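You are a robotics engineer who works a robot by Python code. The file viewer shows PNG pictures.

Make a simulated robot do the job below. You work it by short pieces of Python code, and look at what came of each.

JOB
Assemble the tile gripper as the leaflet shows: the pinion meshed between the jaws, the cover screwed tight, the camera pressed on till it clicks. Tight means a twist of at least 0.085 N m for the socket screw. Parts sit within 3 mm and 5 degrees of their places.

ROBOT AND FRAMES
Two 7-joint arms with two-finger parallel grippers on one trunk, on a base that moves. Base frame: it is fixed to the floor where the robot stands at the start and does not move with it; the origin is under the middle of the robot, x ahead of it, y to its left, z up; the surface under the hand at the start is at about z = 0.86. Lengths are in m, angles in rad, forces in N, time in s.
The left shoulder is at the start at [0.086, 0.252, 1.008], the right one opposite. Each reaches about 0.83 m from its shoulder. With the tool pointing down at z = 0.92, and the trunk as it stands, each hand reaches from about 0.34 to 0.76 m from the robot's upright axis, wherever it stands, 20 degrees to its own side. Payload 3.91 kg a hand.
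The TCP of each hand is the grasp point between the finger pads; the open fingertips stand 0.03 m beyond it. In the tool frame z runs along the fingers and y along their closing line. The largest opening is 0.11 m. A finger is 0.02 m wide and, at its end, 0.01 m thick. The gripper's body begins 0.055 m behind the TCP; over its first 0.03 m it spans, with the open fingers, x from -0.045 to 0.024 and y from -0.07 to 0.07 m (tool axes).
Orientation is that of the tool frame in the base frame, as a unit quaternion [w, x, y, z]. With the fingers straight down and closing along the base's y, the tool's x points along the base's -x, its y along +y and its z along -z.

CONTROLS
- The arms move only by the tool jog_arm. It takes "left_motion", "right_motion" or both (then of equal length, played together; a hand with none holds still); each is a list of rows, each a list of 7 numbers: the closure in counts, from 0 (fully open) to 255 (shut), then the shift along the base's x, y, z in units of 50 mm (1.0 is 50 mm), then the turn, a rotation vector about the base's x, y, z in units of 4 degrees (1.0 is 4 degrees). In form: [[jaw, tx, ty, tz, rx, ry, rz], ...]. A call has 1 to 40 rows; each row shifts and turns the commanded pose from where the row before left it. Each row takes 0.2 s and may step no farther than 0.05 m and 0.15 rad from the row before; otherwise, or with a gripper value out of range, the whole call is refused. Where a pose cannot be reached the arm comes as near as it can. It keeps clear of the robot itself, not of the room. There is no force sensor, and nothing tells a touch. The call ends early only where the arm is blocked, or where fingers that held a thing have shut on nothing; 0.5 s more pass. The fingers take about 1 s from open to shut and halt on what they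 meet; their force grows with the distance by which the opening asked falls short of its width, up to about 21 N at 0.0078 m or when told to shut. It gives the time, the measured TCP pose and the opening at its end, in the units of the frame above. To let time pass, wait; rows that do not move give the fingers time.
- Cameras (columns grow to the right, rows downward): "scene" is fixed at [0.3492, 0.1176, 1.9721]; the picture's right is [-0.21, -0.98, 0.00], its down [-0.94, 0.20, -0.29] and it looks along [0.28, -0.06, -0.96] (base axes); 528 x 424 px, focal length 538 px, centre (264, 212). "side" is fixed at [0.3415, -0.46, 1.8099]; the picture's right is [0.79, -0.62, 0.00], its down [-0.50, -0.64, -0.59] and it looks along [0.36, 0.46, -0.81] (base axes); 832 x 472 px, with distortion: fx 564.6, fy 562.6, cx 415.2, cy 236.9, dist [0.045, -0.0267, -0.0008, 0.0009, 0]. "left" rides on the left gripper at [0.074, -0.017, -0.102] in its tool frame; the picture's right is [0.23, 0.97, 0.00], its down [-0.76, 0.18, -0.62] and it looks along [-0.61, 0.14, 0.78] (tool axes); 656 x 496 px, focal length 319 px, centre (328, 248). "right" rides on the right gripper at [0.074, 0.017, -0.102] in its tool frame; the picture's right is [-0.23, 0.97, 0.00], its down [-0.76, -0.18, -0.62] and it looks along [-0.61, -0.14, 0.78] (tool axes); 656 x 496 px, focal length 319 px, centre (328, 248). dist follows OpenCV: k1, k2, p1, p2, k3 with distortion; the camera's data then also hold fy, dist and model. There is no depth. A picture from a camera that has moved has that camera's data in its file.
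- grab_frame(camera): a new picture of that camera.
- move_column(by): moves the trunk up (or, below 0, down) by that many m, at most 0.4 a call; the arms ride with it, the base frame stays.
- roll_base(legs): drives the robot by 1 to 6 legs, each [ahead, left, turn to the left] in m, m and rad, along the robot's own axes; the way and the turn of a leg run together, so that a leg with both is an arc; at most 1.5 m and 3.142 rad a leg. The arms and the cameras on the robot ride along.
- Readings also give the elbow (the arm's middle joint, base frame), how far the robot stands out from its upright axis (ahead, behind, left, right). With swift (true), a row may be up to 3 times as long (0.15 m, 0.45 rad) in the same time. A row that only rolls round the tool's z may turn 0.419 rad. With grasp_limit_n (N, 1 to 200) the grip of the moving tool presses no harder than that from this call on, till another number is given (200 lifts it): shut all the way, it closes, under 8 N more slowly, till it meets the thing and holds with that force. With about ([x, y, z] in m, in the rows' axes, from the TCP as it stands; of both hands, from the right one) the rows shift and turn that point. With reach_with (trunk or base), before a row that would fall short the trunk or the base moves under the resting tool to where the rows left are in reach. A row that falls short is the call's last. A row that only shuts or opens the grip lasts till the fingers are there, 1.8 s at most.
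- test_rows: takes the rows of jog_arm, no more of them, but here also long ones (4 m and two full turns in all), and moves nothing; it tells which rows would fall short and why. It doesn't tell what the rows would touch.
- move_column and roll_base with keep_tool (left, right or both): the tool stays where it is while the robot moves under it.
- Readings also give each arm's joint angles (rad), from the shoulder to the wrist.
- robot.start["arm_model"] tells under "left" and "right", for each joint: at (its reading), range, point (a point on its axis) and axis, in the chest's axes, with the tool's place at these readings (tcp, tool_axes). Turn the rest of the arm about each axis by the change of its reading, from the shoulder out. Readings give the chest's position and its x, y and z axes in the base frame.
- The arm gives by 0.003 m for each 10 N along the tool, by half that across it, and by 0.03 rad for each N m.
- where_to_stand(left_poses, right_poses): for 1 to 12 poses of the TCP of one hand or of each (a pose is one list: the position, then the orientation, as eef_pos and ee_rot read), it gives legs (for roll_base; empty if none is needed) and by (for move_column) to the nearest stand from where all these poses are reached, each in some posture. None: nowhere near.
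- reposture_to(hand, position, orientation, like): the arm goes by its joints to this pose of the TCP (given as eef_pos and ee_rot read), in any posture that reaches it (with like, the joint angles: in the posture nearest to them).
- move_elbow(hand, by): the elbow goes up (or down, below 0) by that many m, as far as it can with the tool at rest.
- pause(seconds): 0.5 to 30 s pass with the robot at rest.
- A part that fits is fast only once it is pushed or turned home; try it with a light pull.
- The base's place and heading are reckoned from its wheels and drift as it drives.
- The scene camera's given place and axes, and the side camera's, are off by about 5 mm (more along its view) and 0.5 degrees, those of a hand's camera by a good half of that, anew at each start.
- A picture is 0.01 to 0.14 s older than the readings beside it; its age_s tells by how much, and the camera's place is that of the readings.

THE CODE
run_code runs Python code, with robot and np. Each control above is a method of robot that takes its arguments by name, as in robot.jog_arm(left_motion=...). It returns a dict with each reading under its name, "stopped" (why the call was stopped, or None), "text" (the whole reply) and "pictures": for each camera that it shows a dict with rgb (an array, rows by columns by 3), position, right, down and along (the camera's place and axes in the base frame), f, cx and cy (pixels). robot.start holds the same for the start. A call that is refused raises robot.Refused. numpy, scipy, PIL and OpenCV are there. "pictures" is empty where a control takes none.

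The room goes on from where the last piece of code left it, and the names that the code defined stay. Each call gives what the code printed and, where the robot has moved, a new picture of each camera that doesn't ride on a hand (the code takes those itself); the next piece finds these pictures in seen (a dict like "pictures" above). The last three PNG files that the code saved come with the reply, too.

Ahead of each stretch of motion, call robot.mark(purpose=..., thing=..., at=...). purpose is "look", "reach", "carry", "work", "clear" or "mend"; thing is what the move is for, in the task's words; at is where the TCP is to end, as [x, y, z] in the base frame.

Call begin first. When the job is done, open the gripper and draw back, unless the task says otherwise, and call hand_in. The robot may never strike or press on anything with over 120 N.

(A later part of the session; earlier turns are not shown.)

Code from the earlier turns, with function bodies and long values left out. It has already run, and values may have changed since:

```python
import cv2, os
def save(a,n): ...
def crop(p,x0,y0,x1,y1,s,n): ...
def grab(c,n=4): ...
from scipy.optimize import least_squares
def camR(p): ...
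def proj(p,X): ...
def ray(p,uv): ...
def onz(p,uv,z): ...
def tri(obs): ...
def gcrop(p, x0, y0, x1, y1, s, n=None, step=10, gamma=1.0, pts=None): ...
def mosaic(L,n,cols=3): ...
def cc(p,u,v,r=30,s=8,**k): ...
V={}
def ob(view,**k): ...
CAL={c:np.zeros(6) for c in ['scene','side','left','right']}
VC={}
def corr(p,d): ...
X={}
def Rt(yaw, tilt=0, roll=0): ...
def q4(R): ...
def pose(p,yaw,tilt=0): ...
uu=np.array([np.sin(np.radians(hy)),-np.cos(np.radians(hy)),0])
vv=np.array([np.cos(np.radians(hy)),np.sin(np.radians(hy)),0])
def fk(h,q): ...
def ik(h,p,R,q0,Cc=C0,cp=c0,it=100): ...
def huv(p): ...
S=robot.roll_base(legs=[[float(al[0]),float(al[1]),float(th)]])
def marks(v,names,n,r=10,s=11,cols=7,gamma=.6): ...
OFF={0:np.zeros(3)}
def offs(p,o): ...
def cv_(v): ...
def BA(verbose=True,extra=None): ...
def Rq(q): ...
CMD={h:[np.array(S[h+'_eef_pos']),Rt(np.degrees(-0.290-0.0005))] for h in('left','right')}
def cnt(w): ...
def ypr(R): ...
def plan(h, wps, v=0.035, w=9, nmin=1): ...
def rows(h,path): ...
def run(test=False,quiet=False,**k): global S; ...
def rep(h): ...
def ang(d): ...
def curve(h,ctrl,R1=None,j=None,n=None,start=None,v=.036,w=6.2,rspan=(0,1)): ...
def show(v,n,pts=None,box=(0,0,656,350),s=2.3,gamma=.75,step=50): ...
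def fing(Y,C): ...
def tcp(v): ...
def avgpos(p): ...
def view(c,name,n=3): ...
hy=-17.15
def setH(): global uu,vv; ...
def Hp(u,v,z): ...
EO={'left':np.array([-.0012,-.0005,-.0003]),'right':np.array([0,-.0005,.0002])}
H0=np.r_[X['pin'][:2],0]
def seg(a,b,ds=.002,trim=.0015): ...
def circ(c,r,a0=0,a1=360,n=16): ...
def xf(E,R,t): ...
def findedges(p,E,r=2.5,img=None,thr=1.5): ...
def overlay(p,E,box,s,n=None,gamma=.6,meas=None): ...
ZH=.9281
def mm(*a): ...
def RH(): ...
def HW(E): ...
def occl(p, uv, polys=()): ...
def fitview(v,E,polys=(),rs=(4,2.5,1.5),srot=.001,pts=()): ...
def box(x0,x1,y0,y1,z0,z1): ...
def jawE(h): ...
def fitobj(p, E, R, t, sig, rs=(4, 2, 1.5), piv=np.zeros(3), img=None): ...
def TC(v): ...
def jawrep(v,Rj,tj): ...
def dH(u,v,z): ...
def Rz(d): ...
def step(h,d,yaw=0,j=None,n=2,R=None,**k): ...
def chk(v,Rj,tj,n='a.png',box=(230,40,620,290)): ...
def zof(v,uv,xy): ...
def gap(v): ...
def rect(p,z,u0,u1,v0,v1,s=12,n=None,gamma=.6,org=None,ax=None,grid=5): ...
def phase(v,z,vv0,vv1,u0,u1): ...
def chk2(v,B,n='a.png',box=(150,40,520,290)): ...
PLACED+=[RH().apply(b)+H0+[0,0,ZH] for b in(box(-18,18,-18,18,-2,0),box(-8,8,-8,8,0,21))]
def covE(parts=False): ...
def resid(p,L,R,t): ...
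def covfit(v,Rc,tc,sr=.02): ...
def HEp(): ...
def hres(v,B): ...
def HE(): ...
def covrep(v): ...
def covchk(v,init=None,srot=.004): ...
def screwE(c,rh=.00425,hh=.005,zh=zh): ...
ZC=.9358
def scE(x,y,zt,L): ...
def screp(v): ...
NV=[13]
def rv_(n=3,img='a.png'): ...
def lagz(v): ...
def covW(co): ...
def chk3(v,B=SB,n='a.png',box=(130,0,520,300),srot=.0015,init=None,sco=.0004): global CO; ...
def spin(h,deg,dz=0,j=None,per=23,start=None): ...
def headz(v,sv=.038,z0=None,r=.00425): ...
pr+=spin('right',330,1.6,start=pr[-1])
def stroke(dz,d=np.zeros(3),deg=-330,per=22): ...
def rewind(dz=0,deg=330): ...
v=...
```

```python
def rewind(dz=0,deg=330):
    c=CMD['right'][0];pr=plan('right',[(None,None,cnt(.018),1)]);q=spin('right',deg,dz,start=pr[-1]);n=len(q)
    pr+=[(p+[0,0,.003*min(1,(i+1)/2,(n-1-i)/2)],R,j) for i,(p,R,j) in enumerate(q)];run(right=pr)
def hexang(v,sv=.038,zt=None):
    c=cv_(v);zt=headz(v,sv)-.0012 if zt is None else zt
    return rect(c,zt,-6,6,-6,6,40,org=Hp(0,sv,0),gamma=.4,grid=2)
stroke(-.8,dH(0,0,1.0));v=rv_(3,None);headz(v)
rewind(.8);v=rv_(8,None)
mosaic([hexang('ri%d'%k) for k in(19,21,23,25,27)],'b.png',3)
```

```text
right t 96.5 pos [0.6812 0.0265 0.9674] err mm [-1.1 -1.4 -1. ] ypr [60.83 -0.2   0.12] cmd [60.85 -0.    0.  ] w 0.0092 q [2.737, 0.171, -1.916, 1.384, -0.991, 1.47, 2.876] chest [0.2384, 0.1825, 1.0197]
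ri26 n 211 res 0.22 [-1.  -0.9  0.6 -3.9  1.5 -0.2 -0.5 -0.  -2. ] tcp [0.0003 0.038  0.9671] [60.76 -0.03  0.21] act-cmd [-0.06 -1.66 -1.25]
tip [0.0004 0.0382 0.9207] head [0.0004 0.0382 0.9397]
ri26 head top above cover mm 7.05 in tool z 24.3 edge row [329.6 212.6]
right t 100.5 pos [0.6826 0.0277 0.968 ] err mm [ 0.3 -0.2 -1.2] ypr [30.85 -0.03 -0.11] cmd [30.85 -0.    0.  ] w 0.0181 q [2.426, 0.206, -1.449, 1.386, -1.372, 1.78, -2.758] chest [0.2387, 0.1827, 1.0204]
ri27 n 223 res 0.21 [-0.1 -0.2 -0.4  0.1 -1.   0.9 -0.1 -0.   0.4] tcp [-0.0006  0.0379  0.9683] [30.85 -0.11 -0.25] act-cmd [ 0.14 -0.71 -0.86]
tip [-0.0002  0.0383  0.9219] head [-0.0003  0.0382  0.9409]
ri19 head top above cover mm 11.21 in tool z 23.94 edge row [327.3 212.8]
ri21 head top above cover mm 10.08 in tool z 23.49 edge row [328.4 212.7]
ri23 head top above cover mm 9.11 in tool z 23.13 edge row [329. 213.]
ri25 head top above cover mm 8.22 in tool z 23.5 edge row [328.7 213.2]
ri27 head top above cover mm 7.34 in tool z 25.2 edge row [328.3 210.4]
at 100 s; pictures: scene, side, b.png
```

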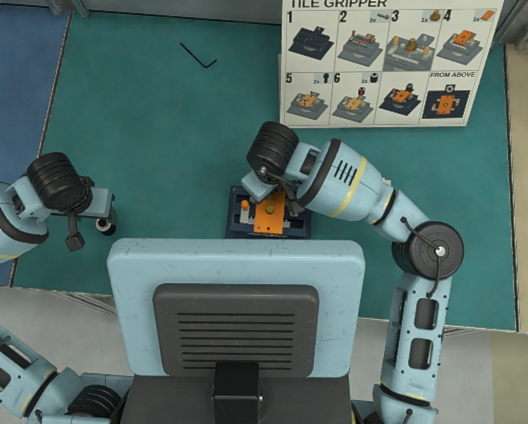

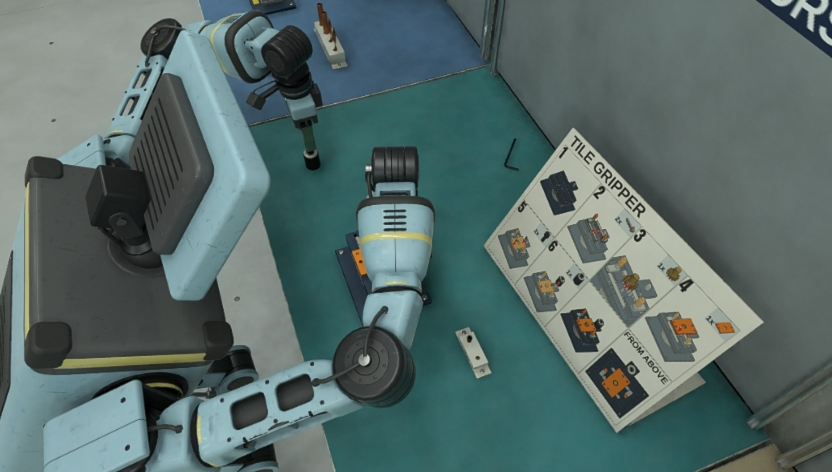

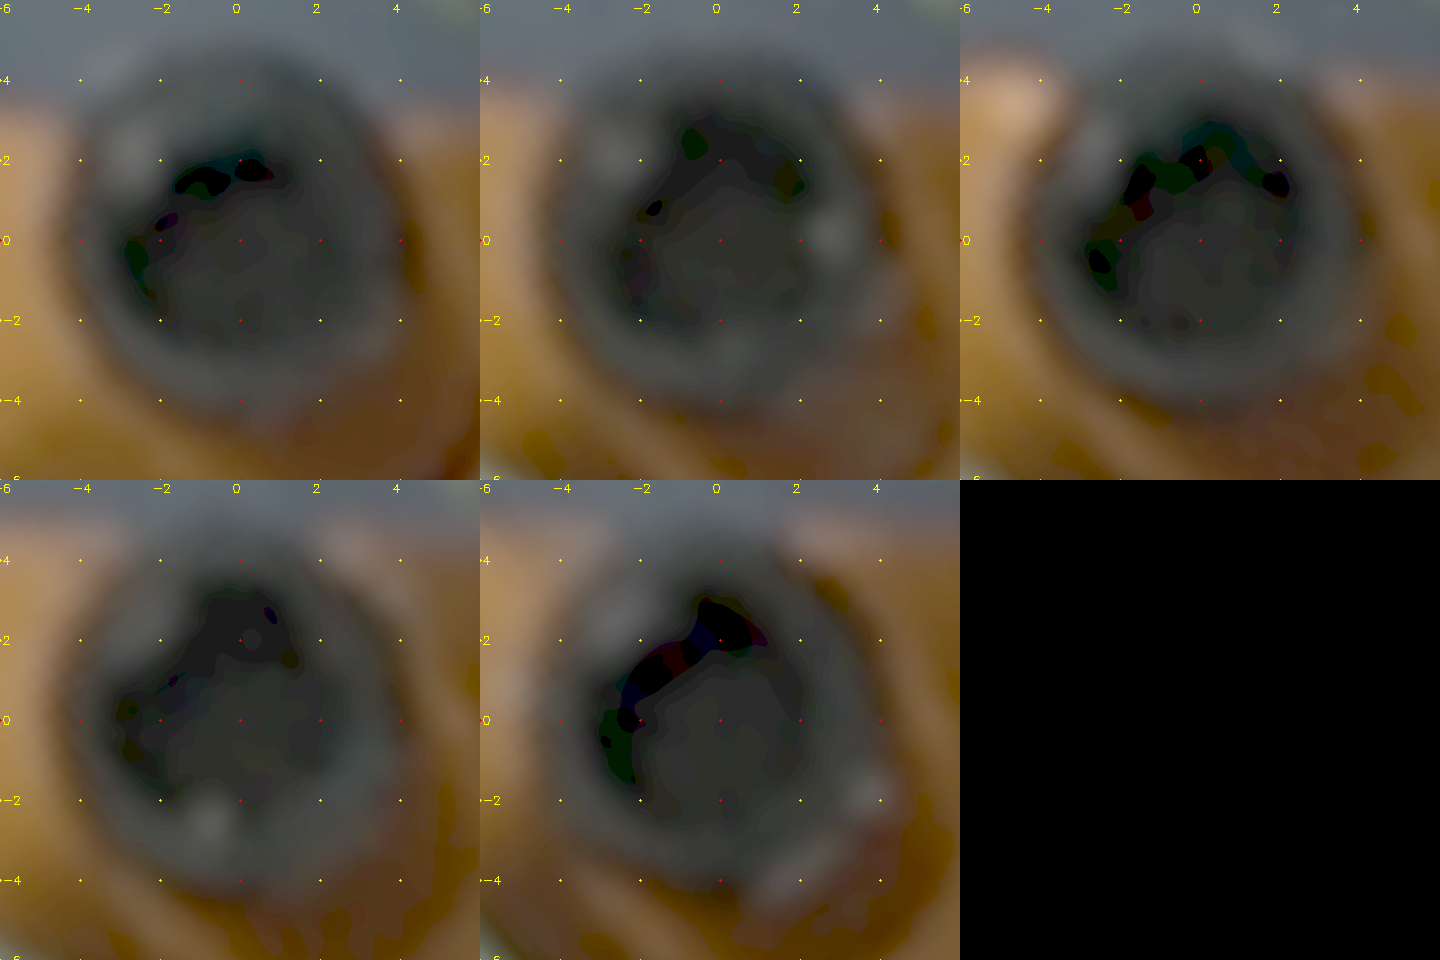

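```python
stroke(-.8,dH(.25,0,-.2));v=rv_(3,None);headz(v)
rewind(.2);v=rv_(8,None)
mosaic([hexang('ri%d'%k) for k in(27,28,29)],'b.png',3)
```

```text
right t 104.5 pos [0.6815 0.0266 0.9664] err mm [-0.7 -1.1 -1.8] ypr [61.02 -0.02 -0.26] cmd [60.85 -0.    0.  ] w 0.0082 q [2.756, 0.169, -1.936, 1.389, -0.974, 1.454, 2.868] chest [0.2387, 0.1827, 1.0201]
ri28 n 204 res 0.2 [-0.3 -0.2  0.  -1.8  0.7  1.2 -0.2  0.3 -9.2] tcp [-0.      0.0381  0.9673] [60.97  0.08 -0.08] act-cmd [ 0.16 -1.11 -0.9 ]
tip [-0.      0.0385  0.9209] head [0.     0.0384 0.9399]
ri28 head top above cover mm 6.62 in tool z 24.89 edge row [329.6 211. ]
right t 108.4 pos [0.6807 0.0265 0.9683] err mm [-1.5 -1.2 -0.1] ypr [30.96 -0.08  0.14] cmd [30.85 -0.    0.  ] w 0.0182 q [2.379, 0.206, -1.391, 1.391, -1.415, 1.817, -2.751] chest [0.2359, 0.1811, 1.0197]
ri29 n 219 res 0.21 [-0.4 -0.6  0.3  0.2 -1.1  1.1 -0.3  0.2 -9.1] tcp [0.0011 0.0373 0.9676] [30.69 -0.1   0.11] act-cmd [-0.95 -1.9  -0.84]
tip [0.0013 0.0374 0.9212] head [0.0013 0.0374 0.9402]
ri27 head top above cover mm 7.34 in tool z 25.2 edge row [328.3 210.4]
ri28 head top above cover mm 6.62 in tool z 24.89 edge row [329.6 211. ]
ri29 head top above cover mm 6.57 in tool z 25.18 edge row [330.3 213.4]
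at 108 s; pictures: scene, side, b.png
```

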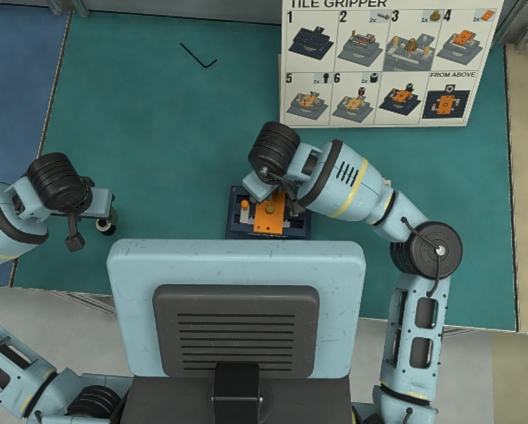

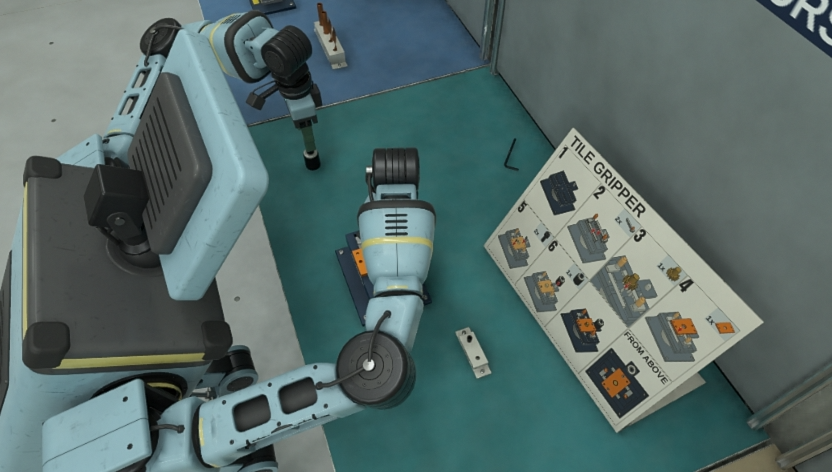

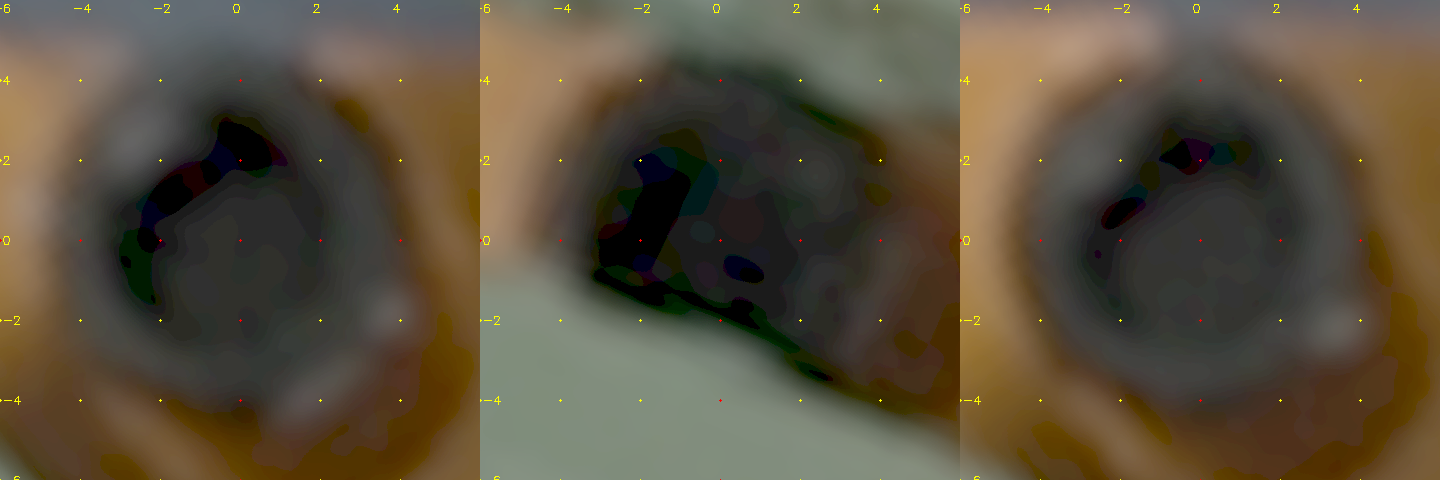

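```python
c=CMD['right'][0]+dH(-.4,.2,0)
run(right=plan('right',[(c,None,None,1),(None,None,255,1)]));v=rv_(3,None)
for i in range(4):
    run(right=spin('right',-20,0,per=10));v=rv_(3,None);headz(v)
mosaic([gcrop(V['ri%d'%k],308,180,348,220,7.5,gamma=.4) for k in range(30,35)],'b.png',5)
```

```text
right t 109.0 pos [0.6815 0.0264 0.9681] err mm [-1.1 -1.6 -0.3] ypr [31.1  -0.19  0.17] cmd [30.85 -0.    0.  ] w 0.0092 q [2.379, 0.202, -1.393, 1.386, -1.415, 1.819, -2.756] chest [0.2362, 0.1811, 1.0196]
ri30 n 232 res 0.2 [ 0.2 -0.1 -0.   0.4 -0.  -0.2 -0.3  0.2 -9.2] tcp [0.0002 0.0377 0.9675] [31.11 -0.22  0.1 ] act-cmd [-0.61 -1.55 -0.87]
tip [0.0005 0.0377 0.9211] head [0.0005 0.0378 0.9401]
right t 109.9 pos [0.682  0.0267 0.9681] err mm [-0.6 -1.3 -0.3] ypr [11.02 -0.11  0.01] cmd [10.85 -0.    0.  ] w 0.0085 q [2.398, 0.204, -1.419, 1.386, -1.396, 1.798, -2.407] chest [0.2364, 0.1811, 1.0199]
ri31 n 213 res 0.23 [  0.2  -0.7   0.1  -1.6  -4.4  -2.8  -0.2   0.1 -10.5] tcp [-0.0003  0.0377  0.9676] [10.9  -0.09 -0.2 ] act-cmd [-0.39 -1.05 -0.75]
tip [0.0001 0.0379 0.9212] head [0.0001 0.0379 0.9402]
ri31 head top above cover mm 6.58 in tool z 25.27 edge row [328.7 211.2]
right t 110.6 pos [0.6817 0.0265 0.9681] err mm [-0.9 -1.5 -0.3] ypr [-8.72 -0.    0.  ] cmd [-9.15 -0.    0.  ] w 0.0089 q [2.405, 0.208, -1.431, 1.391, -1.389, 1.787, -2.063] chest [0.2362, 0.1812, 1.0199]
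ri32 n 184 res 0.19 [-0.1 -0.8  0.  -0.1 -0.3 -2.7  0.   0.3 -8.8] tcp [-0.      0.0378  0.9674] [-8.64  0.04 -0.1 ] act-cmd [-0.37 -1.34 -0.97]
tip [0.0003 0.0379 0.921 ] head [0.0003 0.0379 0.94  ]
ri32 head top above cover mm 6.71 in tool z 24.91 edge row [329.4 211.5]
right t 111.4 pos [0.6815 0.0266 0.9681] err mm [-1.1 -1.4 -0.3] ypr [-28.6    0.11   0.03] cmd [-29.15  -0.     0.  ] w 0.0089 q [2.414, 0.209, -1.443, 1.393, -1.379, 1.778, -1.716] chest [0.2363, 0.1812, 1.0199]
ri33 n 215 res 0.2 [-0.3 -0.7  0.8 -0.7  0.6 -5.9  0.1  0.3 -6. ] tcp [-0.0002  0.0375  0.9674] [-28.4    0.12  -0.17] act-cmd [-0.62 -1.12 -1.04]
tip [0.0003 0.0375 0.921 ] head [0.0002 0.0375 0.94  ]
ri33 head top above cover mm 6.47 in tool z 25.1 edge row [329.5 212.1]
right t 112.1 pos [0.6817 0.0265 0.9681] err mm [-0.9 -1.5 -0.3] ypr [-48.77   0.21   0.09] cmd [-49.15  -0.     0.  ] w 0.0084 q [2.45, 0.211, -1.482, 1.389, -1.344, 1.756, -1.37] chest [0.2376, 0.1827, 1.0176]
ri34 n 224 res 0.26 [ -0.5  -0.7   2.8   0.4  -6.8  -0.5   1.4   0.7 -14.9] tcp [0.0017 0.0383 0.9655] [-49.03  -0.03  -0.36] act-cmd [-0.47 -3.1  -2.95]
tip [0.0022 0.0379 0.9191] head [0.0021 0.038  0.9381]
ri34 head top above cover mm 6.31 in tool z 23.34 edge row [332. 211.]
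at 112 s; pictures: scene, side, b.png
```

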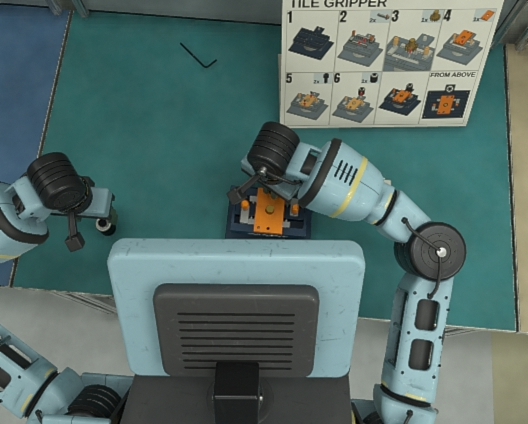

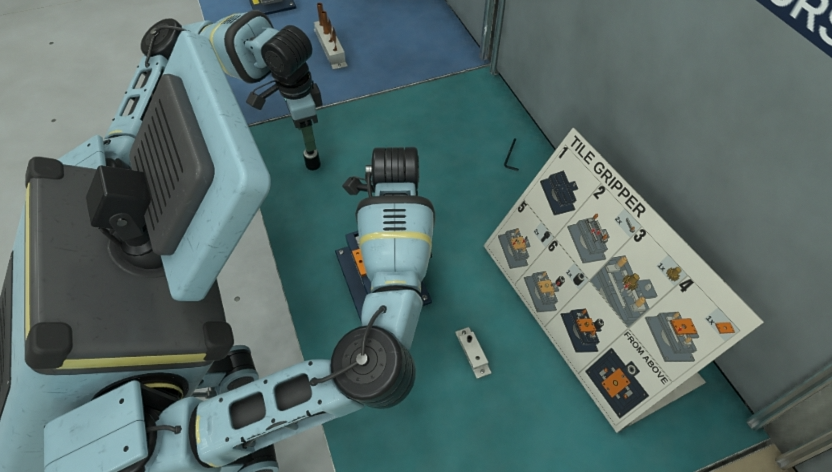

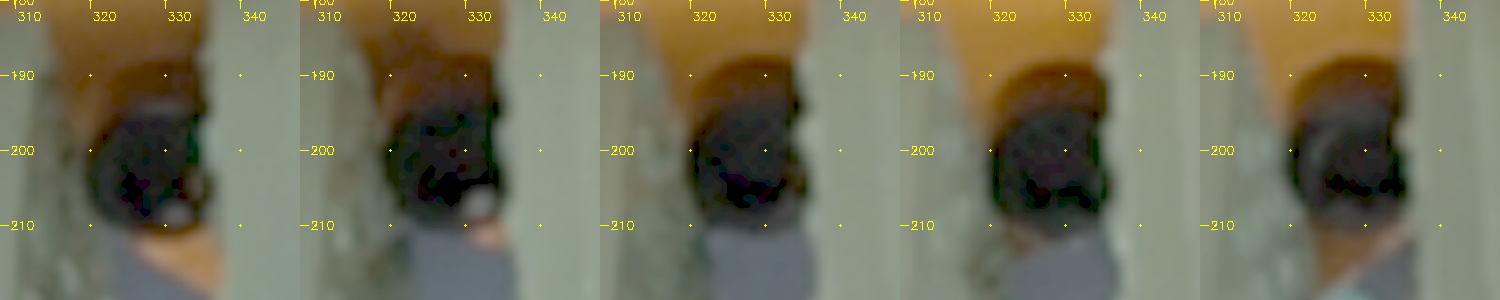

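```python
CO=np.array([-.0001,.0003,-.008]);chk3('ri34',init=VC['ri33'],sco=.0001,n='a.png')
q0=np.array(S['right_joint angles'])
robot.mark(purpose='clear',thing='socket screw',at=Hp(0,.038,1.02).tolist())
run(right=plan('right',[(None,None,cnt(.02),1)]))
NV[0]+=1;v='ri%d'%NV[0];view('right',v,3);chk3(v,init=VC['ri34'],sco=.0001,n='b.png')
print(np.array(S['right_joint angles'])-q0)
```

```text
ri34 n 225 res 0.27 [ -0.7  -0.6   1.9   0.   -2.5  -0.6   1.1   0.5 -10.9] tcp [0.0012 0.0381 0.9662] [-48.88   0.03  -0.18] act-cmd [-0.5  -2.55 -2.18]
right t 112.6 pos [0.6818 0.0266 0.9681] err mm [-0.8 -1.4 -0.3] ypr [-48.93   0.21   0.09] cmd [-49.15  -0.     0.  ] w 0.0193 q [2.45, 0.211, -1.482, 1.389, -1.344, 1.754, -1.368] chest [0.2374, 0.1826, 1.0177]
ri35 n 211 res 0.27 [  0.2  -0.8   3.    0.5 -11.    1.    1.4   0.8 -14.3] tcp [0.0015 0.0384 0.9653] [-49.37  -0.06  -0.42] act-cmd [-0.28 -2.94 -3.14]
[ 0.     0.     0.     0.     0.    -0.002  0.002]
at 113 s; pictures: scene, side, a.png, b.png
```

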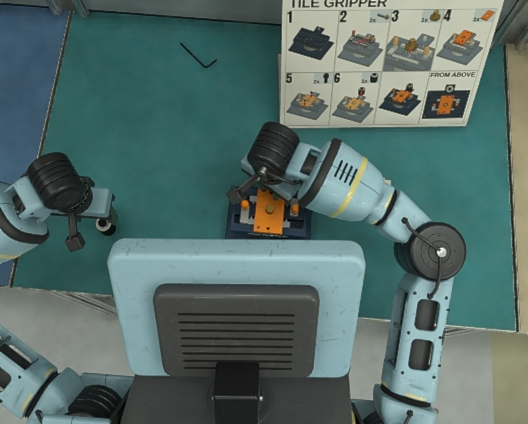

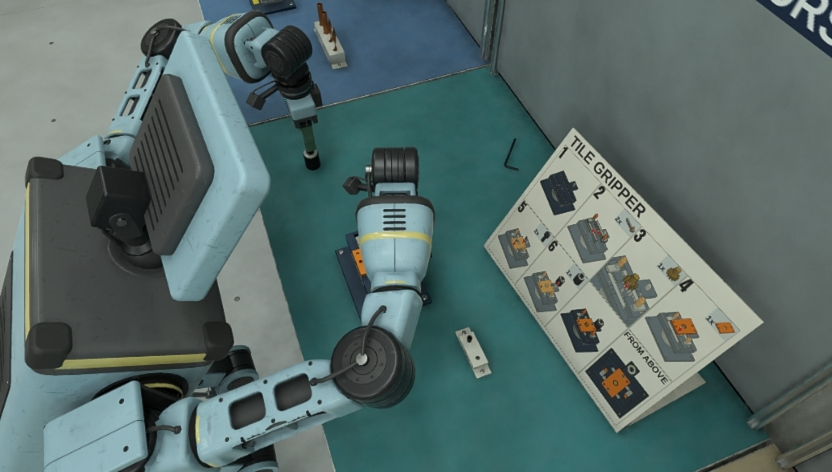

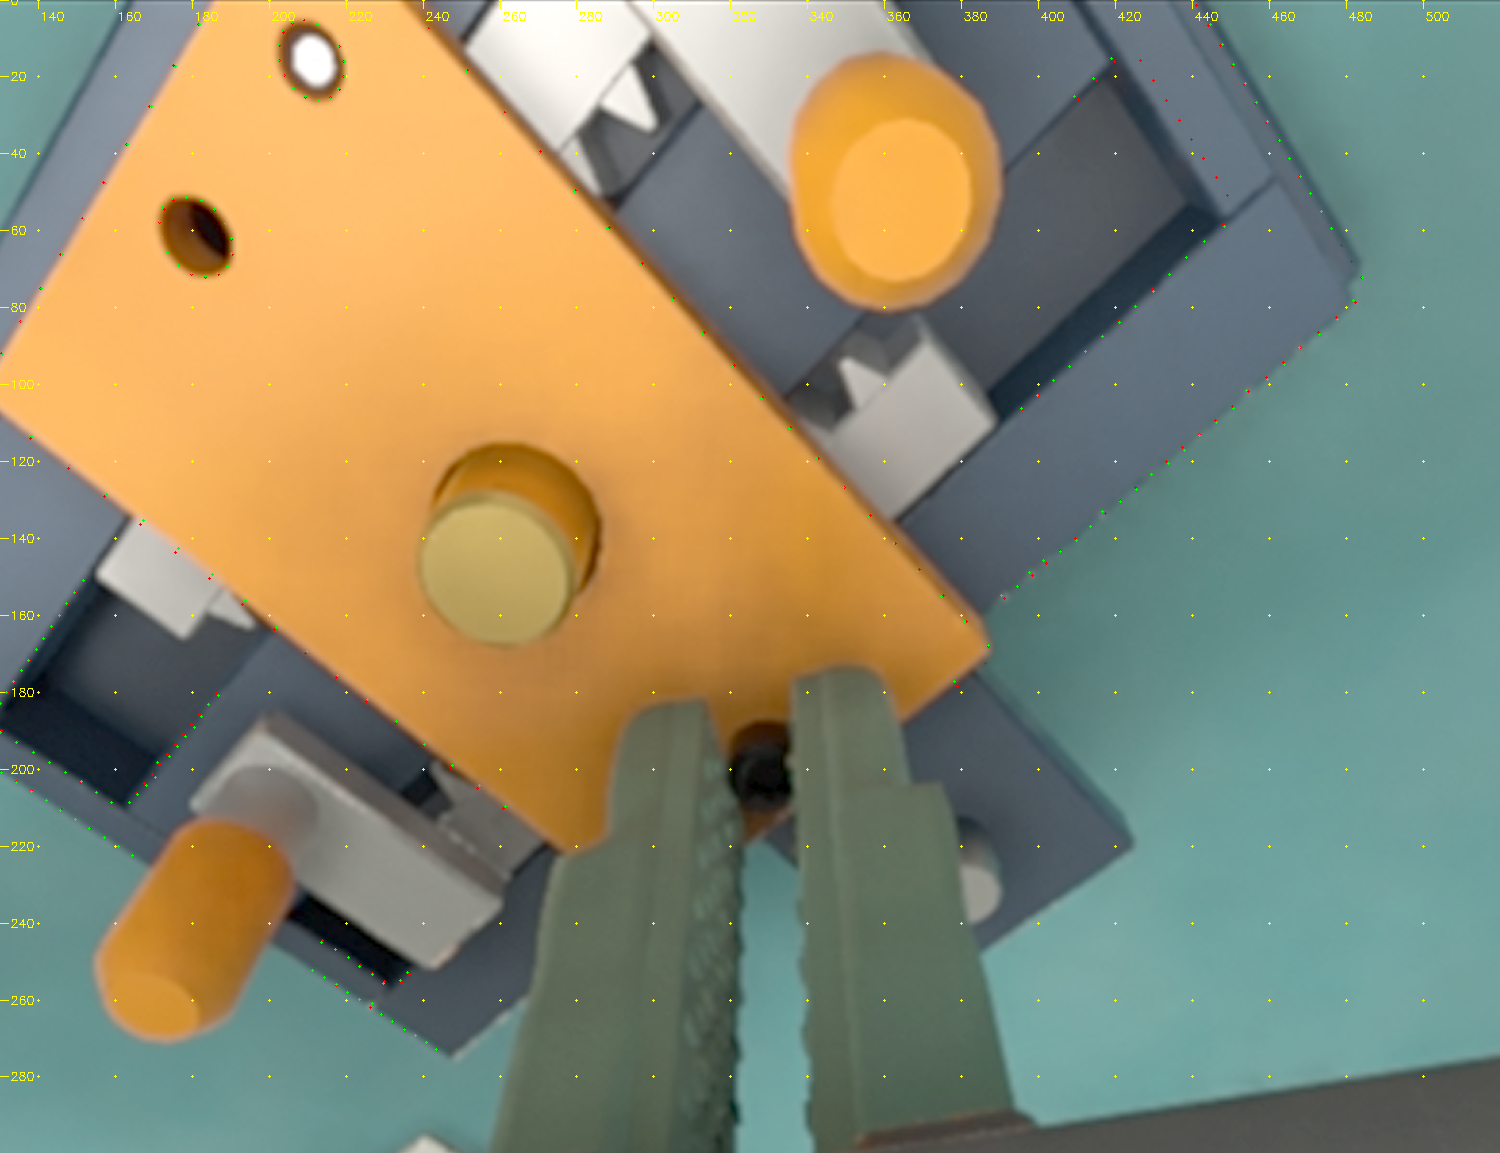

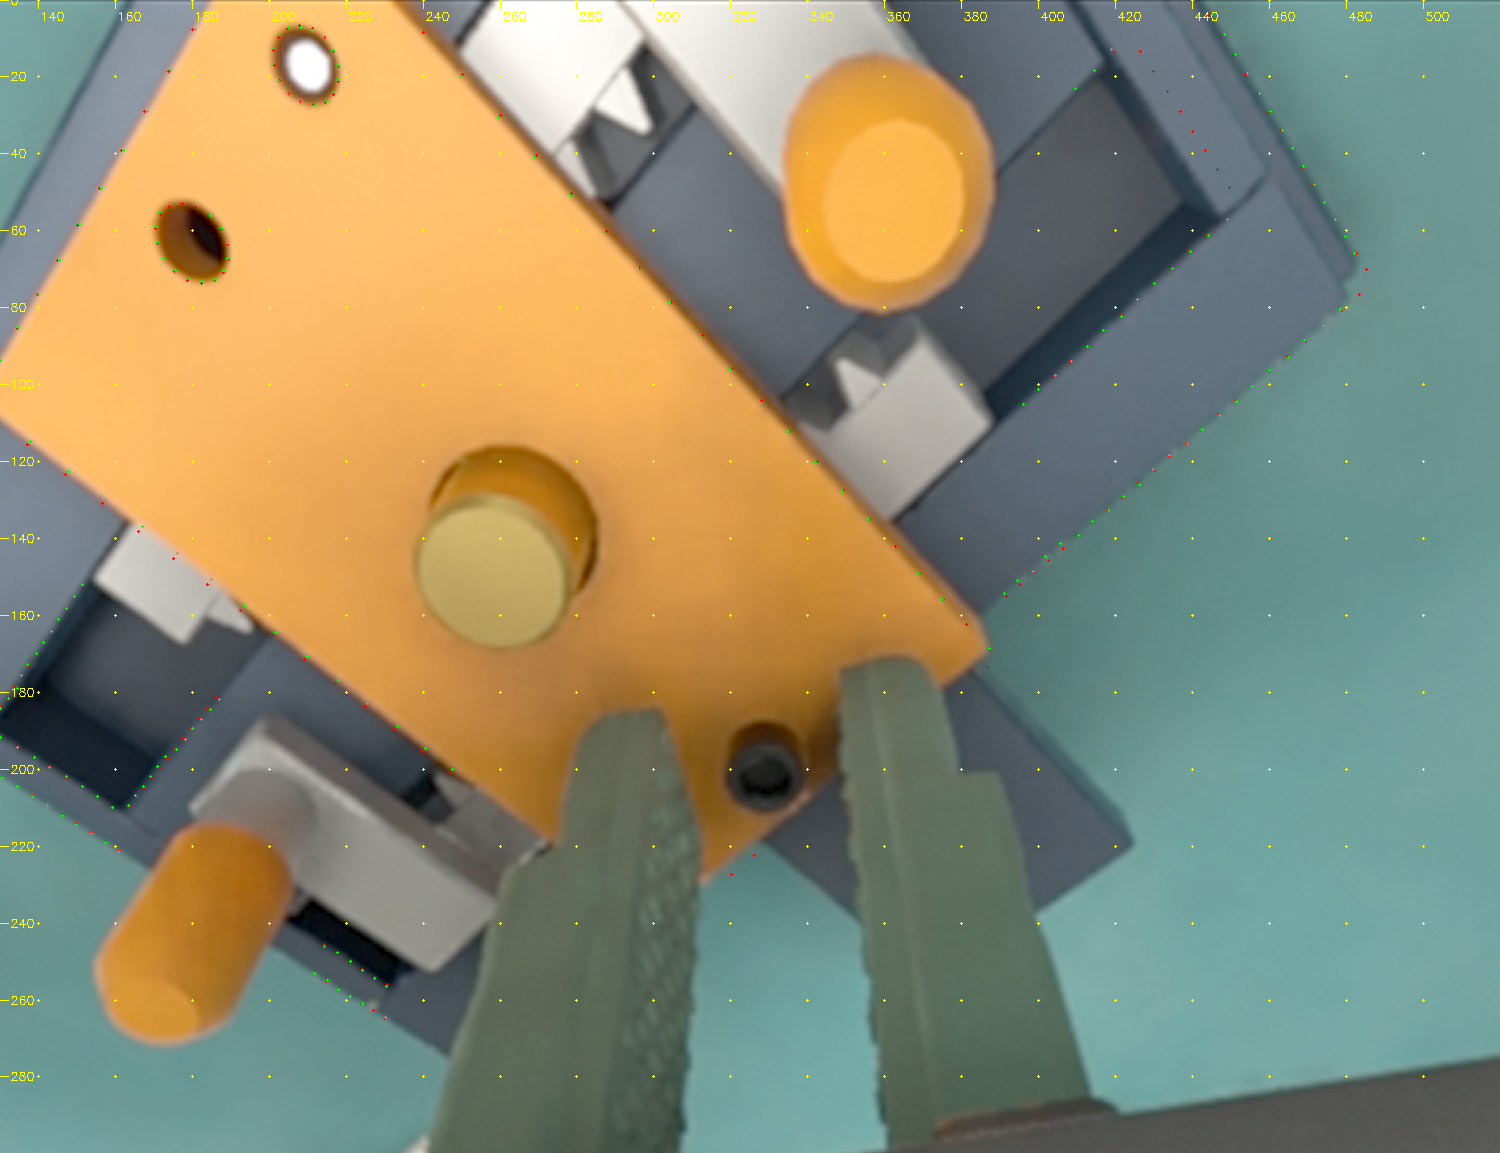

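```python
def spring(a,b):
    c=corr(V[a],CAL['right']);cb=dict(c,rgb=V[b]['rgb'],S=V[b]['S'])
    A=rect(c,ZC,-80,80,-55,55,3,grid=0).astype(np.float32);B=rect(cb,ZC,-80,80,-55,55,3,grid=0).astype(np.float32)
    U,W=np.meshgrid(-80+(np.arange(480)+.5)/3,55-(np.arange(330)+.5)/3)
    q=proj(c,H0+U[...,None]*uu/1e3+W[...,None]*vv/1e3+[0,0,ZC]).reshape(-1,2)
    ok=~occl(cb,q,[[(285,160),(375,160),(375,330),(285,330)]])&~occl(c,q)&(q[:,0]>5)&(q[:,0]<650)&(q[:,1]>5)
    M=cv2.erode(ok.reshape(330,480).astype(np.uint8),np.ones((9,9),np.uint8));out=[]
    for ch in range(3):
        _,T=cv2.findTransformECC(A[...,ch].copy(),B[...,ch].copy(),np.eye(2,3,dtype=np.float32),cv2.MOTION_EUCLIDEAN,(3,100,1e-7),M,5)
        out.append(np.arctan2(T[1,0],T[0,0]))
    print('spring-back mrad',np.round(np.array(out)*1e3,2),'-> N m',round(abs(np.mean(out))/.03,3))
spring('ri34','ri35')
```

```text
spring-back mrad [-5.09 -5.18 -4.97] -> N m 0.169
at 113 s; pictures: none, as the robot has not moved
```

```python
CO=np.array([-.0002,.00025,-.0088])
PLACED+=[RH().apply(box(-4.6,4.6,33.4,42.6,8,14))+H0+[0,0,ZH]]
c=CMD['right'][0];g=np.r_[X['s1'][:2],.909]-np.array([-.0001,.0002,0])
robot.mark(purpose='reach',thing='socket screw',at=g.tolist())
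pr=curve('right',[c+[0,0,.09],c+dH(10,10,80),g+[0,0,.15],g+[0,0,.10],g],Rt(hy),n=13,rspan=(.05,.85))
print([(huv(a[0]).tolist(),float(ypr(a[1])[0])) for a in pr])
run(right=pr);view('right','ri36');NV[0]=36
show('ri36','a.png',[X[n] for n in('hA','hB','hC','hD','hb1','hb2','s1')],box=(180,130,410,260),s=6.5,step=10)
```

```text
[([-0.0013, 0.0379, 0.9824], -49.15), ([0.0006, 0.0389, 1.0024], -47.16), ([0.0104, 0.0429, 1.025], -44.21), ([0.0341, 0.0513, 1.0388], -40.81), ([0.0642, 0.0612, 1.0428], -37.08), ([0.0962, 0.0713, 1.0406], -33.15), ([0.128, 0.081, 1.0328], -29.15), ([0.1568, 0.0897, 1.018], -25.22), ([0.1779, 0.0959, 0.9951], -21.49), ([0.1881, 0.0988, 0.9681], -18.09), ([0.1913, 0.0997, 0.9432], -17.15), ([0.1919, 0.0999, 0.923], -17.15), ([0.1919, 0.0999, 0.909], -17.15)]
right t 115.7 pos [ 0.6853 -0.1756  0.906 ] err mm [ 0.4 -0.5 -3. ] ypr [-17.14  -0.11  -0.02] cmd [-17.15  -0.     0.  ] w 0.0196 q [2.375, 0.609, -1.604, 1.424, -1.426, 1.669, -2.316] chest [0.2382, 0.1823, 1.0209]
at 116 s; pictures: scene, side, a.png
```

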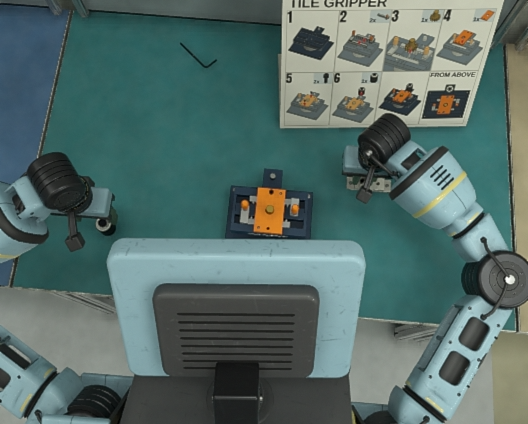

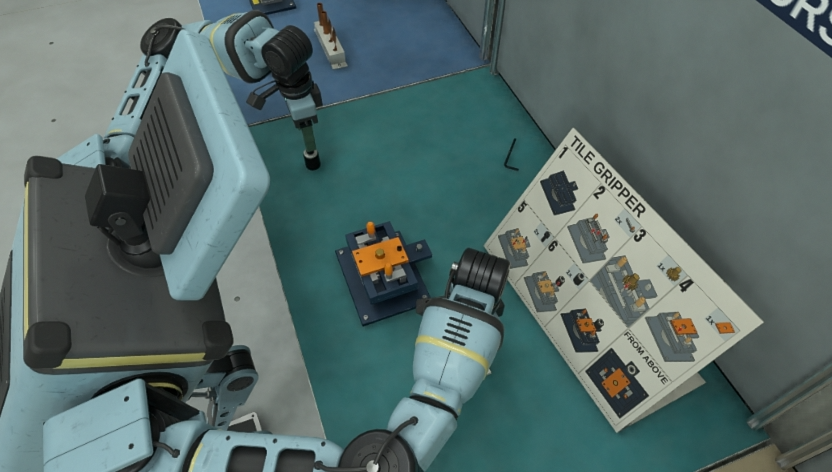

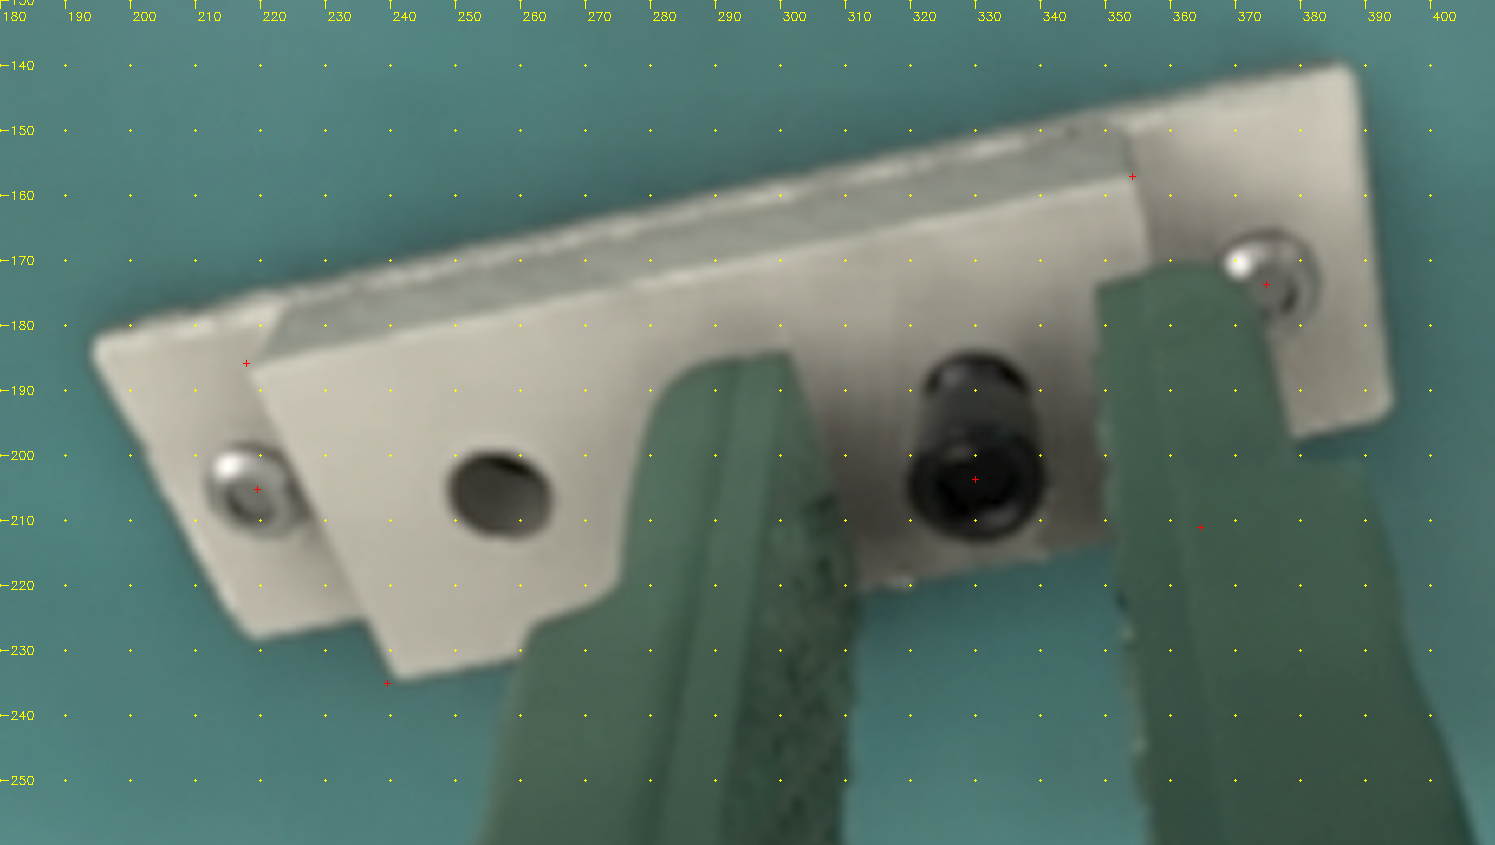

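```python
def pnp(v,pts,srot=.001,spos=.001):
    base=offs(V[v],OFF.get(V[v]['stand']));C=CAL[V[v]['cam']]
    s=least_squares(lambda x:np.concatenate([x/np.array([spos]*3+[srot]*3)]+[(proj(corr(base,C+x),X[a])-b)/.35 for a,b in pts.items()]),np.zeros(6),x_scale=1e-3);VC[v]=s.x
    print(np.round(s.x*1e3,1),np.round(s.fun[6:]*.35,1))
pnp('ri36',dict(hA=(354.2,157),hD=(218,186.2),hC=(240.6,235),s1=(330.2,204.2),hb2=(219.3,205.8),hb1=(375,173.6)))
p,R=tcp('ri36');print(p-CMD['right'][0],ypr(R),R.inv().apply(X['s1']-p))
```

```text
[-0.1 -0.1 -0.  -0.1 -0.2  0.6] [ 0.1  0.2  0.1 -0.1 -0.8  0.3  0.1 -0.4  0.5 -0.4 -0.   0.3]
[ 0.0007 -0.0007 -0.0027] [-17.02  -0.15   0.06] [0.0009 0.0006 0.0225]
at 116 s; pictures: none, as the robot has not moved
```

```python
run(right=plan('right',[(CMD['right'][0]+dH(-.6,-.8,1.8),None,cnt(.016),1)]));view('right','ri37');NV[0]=37
def track(a,b,uv,r=9):
    A=cv2.cvtColor(V[a]['rgb'],cv2.COLOR_RGB2GRAY);B=cv2.cvtColor(V[b]['rgb'],cv2.COLOR_RGB2GRAY)
    q,st,_=cv2.calcOpticalFlowPyrLK(A,B,np.float32(list(uv.values()))[:,None]-.5,None,winSize=(2*r+1,2*r+1),maxLevel=1,criteria=(3,50,.001))
    return dict(zip(uv,q[:,0]+.5))
pt=track('ri36','ri37',dict(hA=(354.2,157),hD=(218,186.2),hC=(240.6,235),s1=(330.2,204.2),hb2=(219.3,205.8)));print(pt)
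pnp('ri37',pt);p,R=tcp('ri37');print(p-CMD['right'][0],ypr(R),R.inv().apply(X['s1']-p))
```

```text
right t 116.5 pos [ 0.6848 -0.1751  0.908 ] err mm [ 0.5 -0.8 -2.8] ypr [-17.14  -0.11  -0.02] cmd [-17.15  -0.     0.  ] w 0.0155 q [2.379, 0.609, -1.602, 1.428, -1.424, 1.672, -2.313] chest [0.2382, 0.1823, 1.0209]
{'hA': array([353.0929, 157.9274], dtype=float32), 'hD': array([218.9082, 186.843 ], dtype=float32), 'hC': array([241.0956, 234.9291], dtype=float32), 's1': array([328.979 , 204.9891], dtype=float32), 'hb2': array([220.2745, 206.3791], dtype=float32)}
[ 0.4  0.2 -0.1 -0.1 -0.2  0.5] [-0.   0.7  0.1 -0.  -0.8  0.4  0.4 -0.5  0.4 -0.5]
[ 0.0003 -0.0005 -0.0027] [-17.01  -0.19  -0.03] [-0.0003 -0.0001  0.0243]
at 117 s; pictures: scene, side
```

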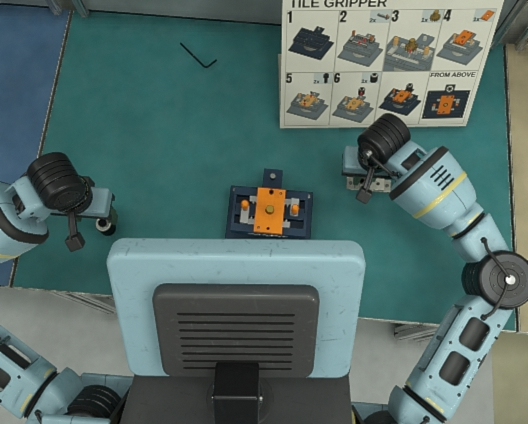

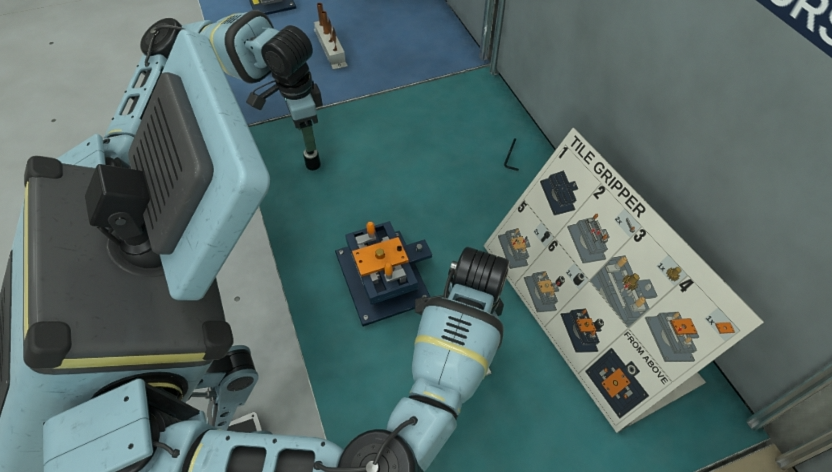

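```python
run(right=plan('right',[(None,None,255,1)]))
c=CMD['right'][0];EO['right']=np.array([0,-.0013,-.001])
g=Hp(-.0002,-.0379,.990)-EO['right']
pr=curve('right',[c+[0,0,.14],c+[0,0,.14],g+[0,0,.095],g+[0,0,.06],g],Rt(hy+48),n=14,rspan=(.12,.95))
print([(huv(a[0]).tolist(),float(ypr(a[1])[0])) for a in pr])
robot.mark(purpose='carry',thing='socket screw',at=Hp(0,-.038,.972).tolist())
run(right=pr);print([l for l in S['text'].split('\n') if 'allow' in l])
def rv_(n=3,img='a.png',init=None):
    NV[0]+=1;v='ri%d'%NV[0];view('right',v,n);chk3(v,n=img,sco=.00002,init=init);screp(v);return v
SC=mm(-.2,-.2,45.7);v=rv_(5)
overlay(TC(v),scE(-.2,-.2,24.4,16),(300,155,360,220),14,'b.png',gamma=.5)
```

```text
right t 117.1 pos [ 0.6848 -0.175   0.908 ] err mm [ 0.5 -0.7 -2.8] ypr [-17.14  -0.11  -0.02] cmd [-17.15  -0.     0.  ] w 0.0092 q [2.379, 0.609, -1.602, 1.428, -1.424, 1.672, -2.313] chest [0.2382, 0.1823, 1.0209]
[([0.1913, 0.0991, 0.9249], -17.15), ([0.191, 0.0989, 0.9449], -17.15), ([0.1895, 0.0979, 0.9698], -15.04), ([0.1838, 0.0938, 0.9978], -10.6), ([0.1688, 0.0831, 1.0235], -5.71), ([0.1453, 0.0664, 1.041], -0.52), ([0.1182, 0.047, 1.0511], 4.83), ([0.0901, 0.027, 1.0562], 10.17), ([0.0626, 0.0074, 1.0571], 15.36), ([0.0368, -0.011, 1.0535], 20.25), ([0.0149, -0.0266, 1.0433], 24.69), ([0.0019, -0.0359, 1.0246], 28.51), ([-0.0012, -0.0381, 1.0051], 30.85), ([-0.0014, -0.0383, 0.991], 30.85)]
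right t 120.3 pos [0.6086 0.0499 0.9888] err mm [-1.3 -0.5 -2.2] ypr [30.85  0.09  0.33] cmd [30.85 -0.    0.  ] w 0.0092 q [2.508, 0.279, -1.447, 1.672, -1.236, 1.74, -2.531] chest [0.2383, 0.1823, 1.0205]
["right joints allow a turn about the tool's z of: [5.76, -0.524]"]
ri38 n 206 res 0.39 [-0.3 -0.1  1.5 -0.2 -0.1 -0.4 -0.2  0.3 -8.8] tcp [-0.001  -0.0381  0.988 ] [30.85  0.12  0.16] act-cmd [ 0.01 -0.45 -3.04]
tip [-0.0012 -0.0379  0.9423] head [-0.0011 -0.0379  0.9613]
at 120 s; pictures: scene, side, a.png, b.png
```

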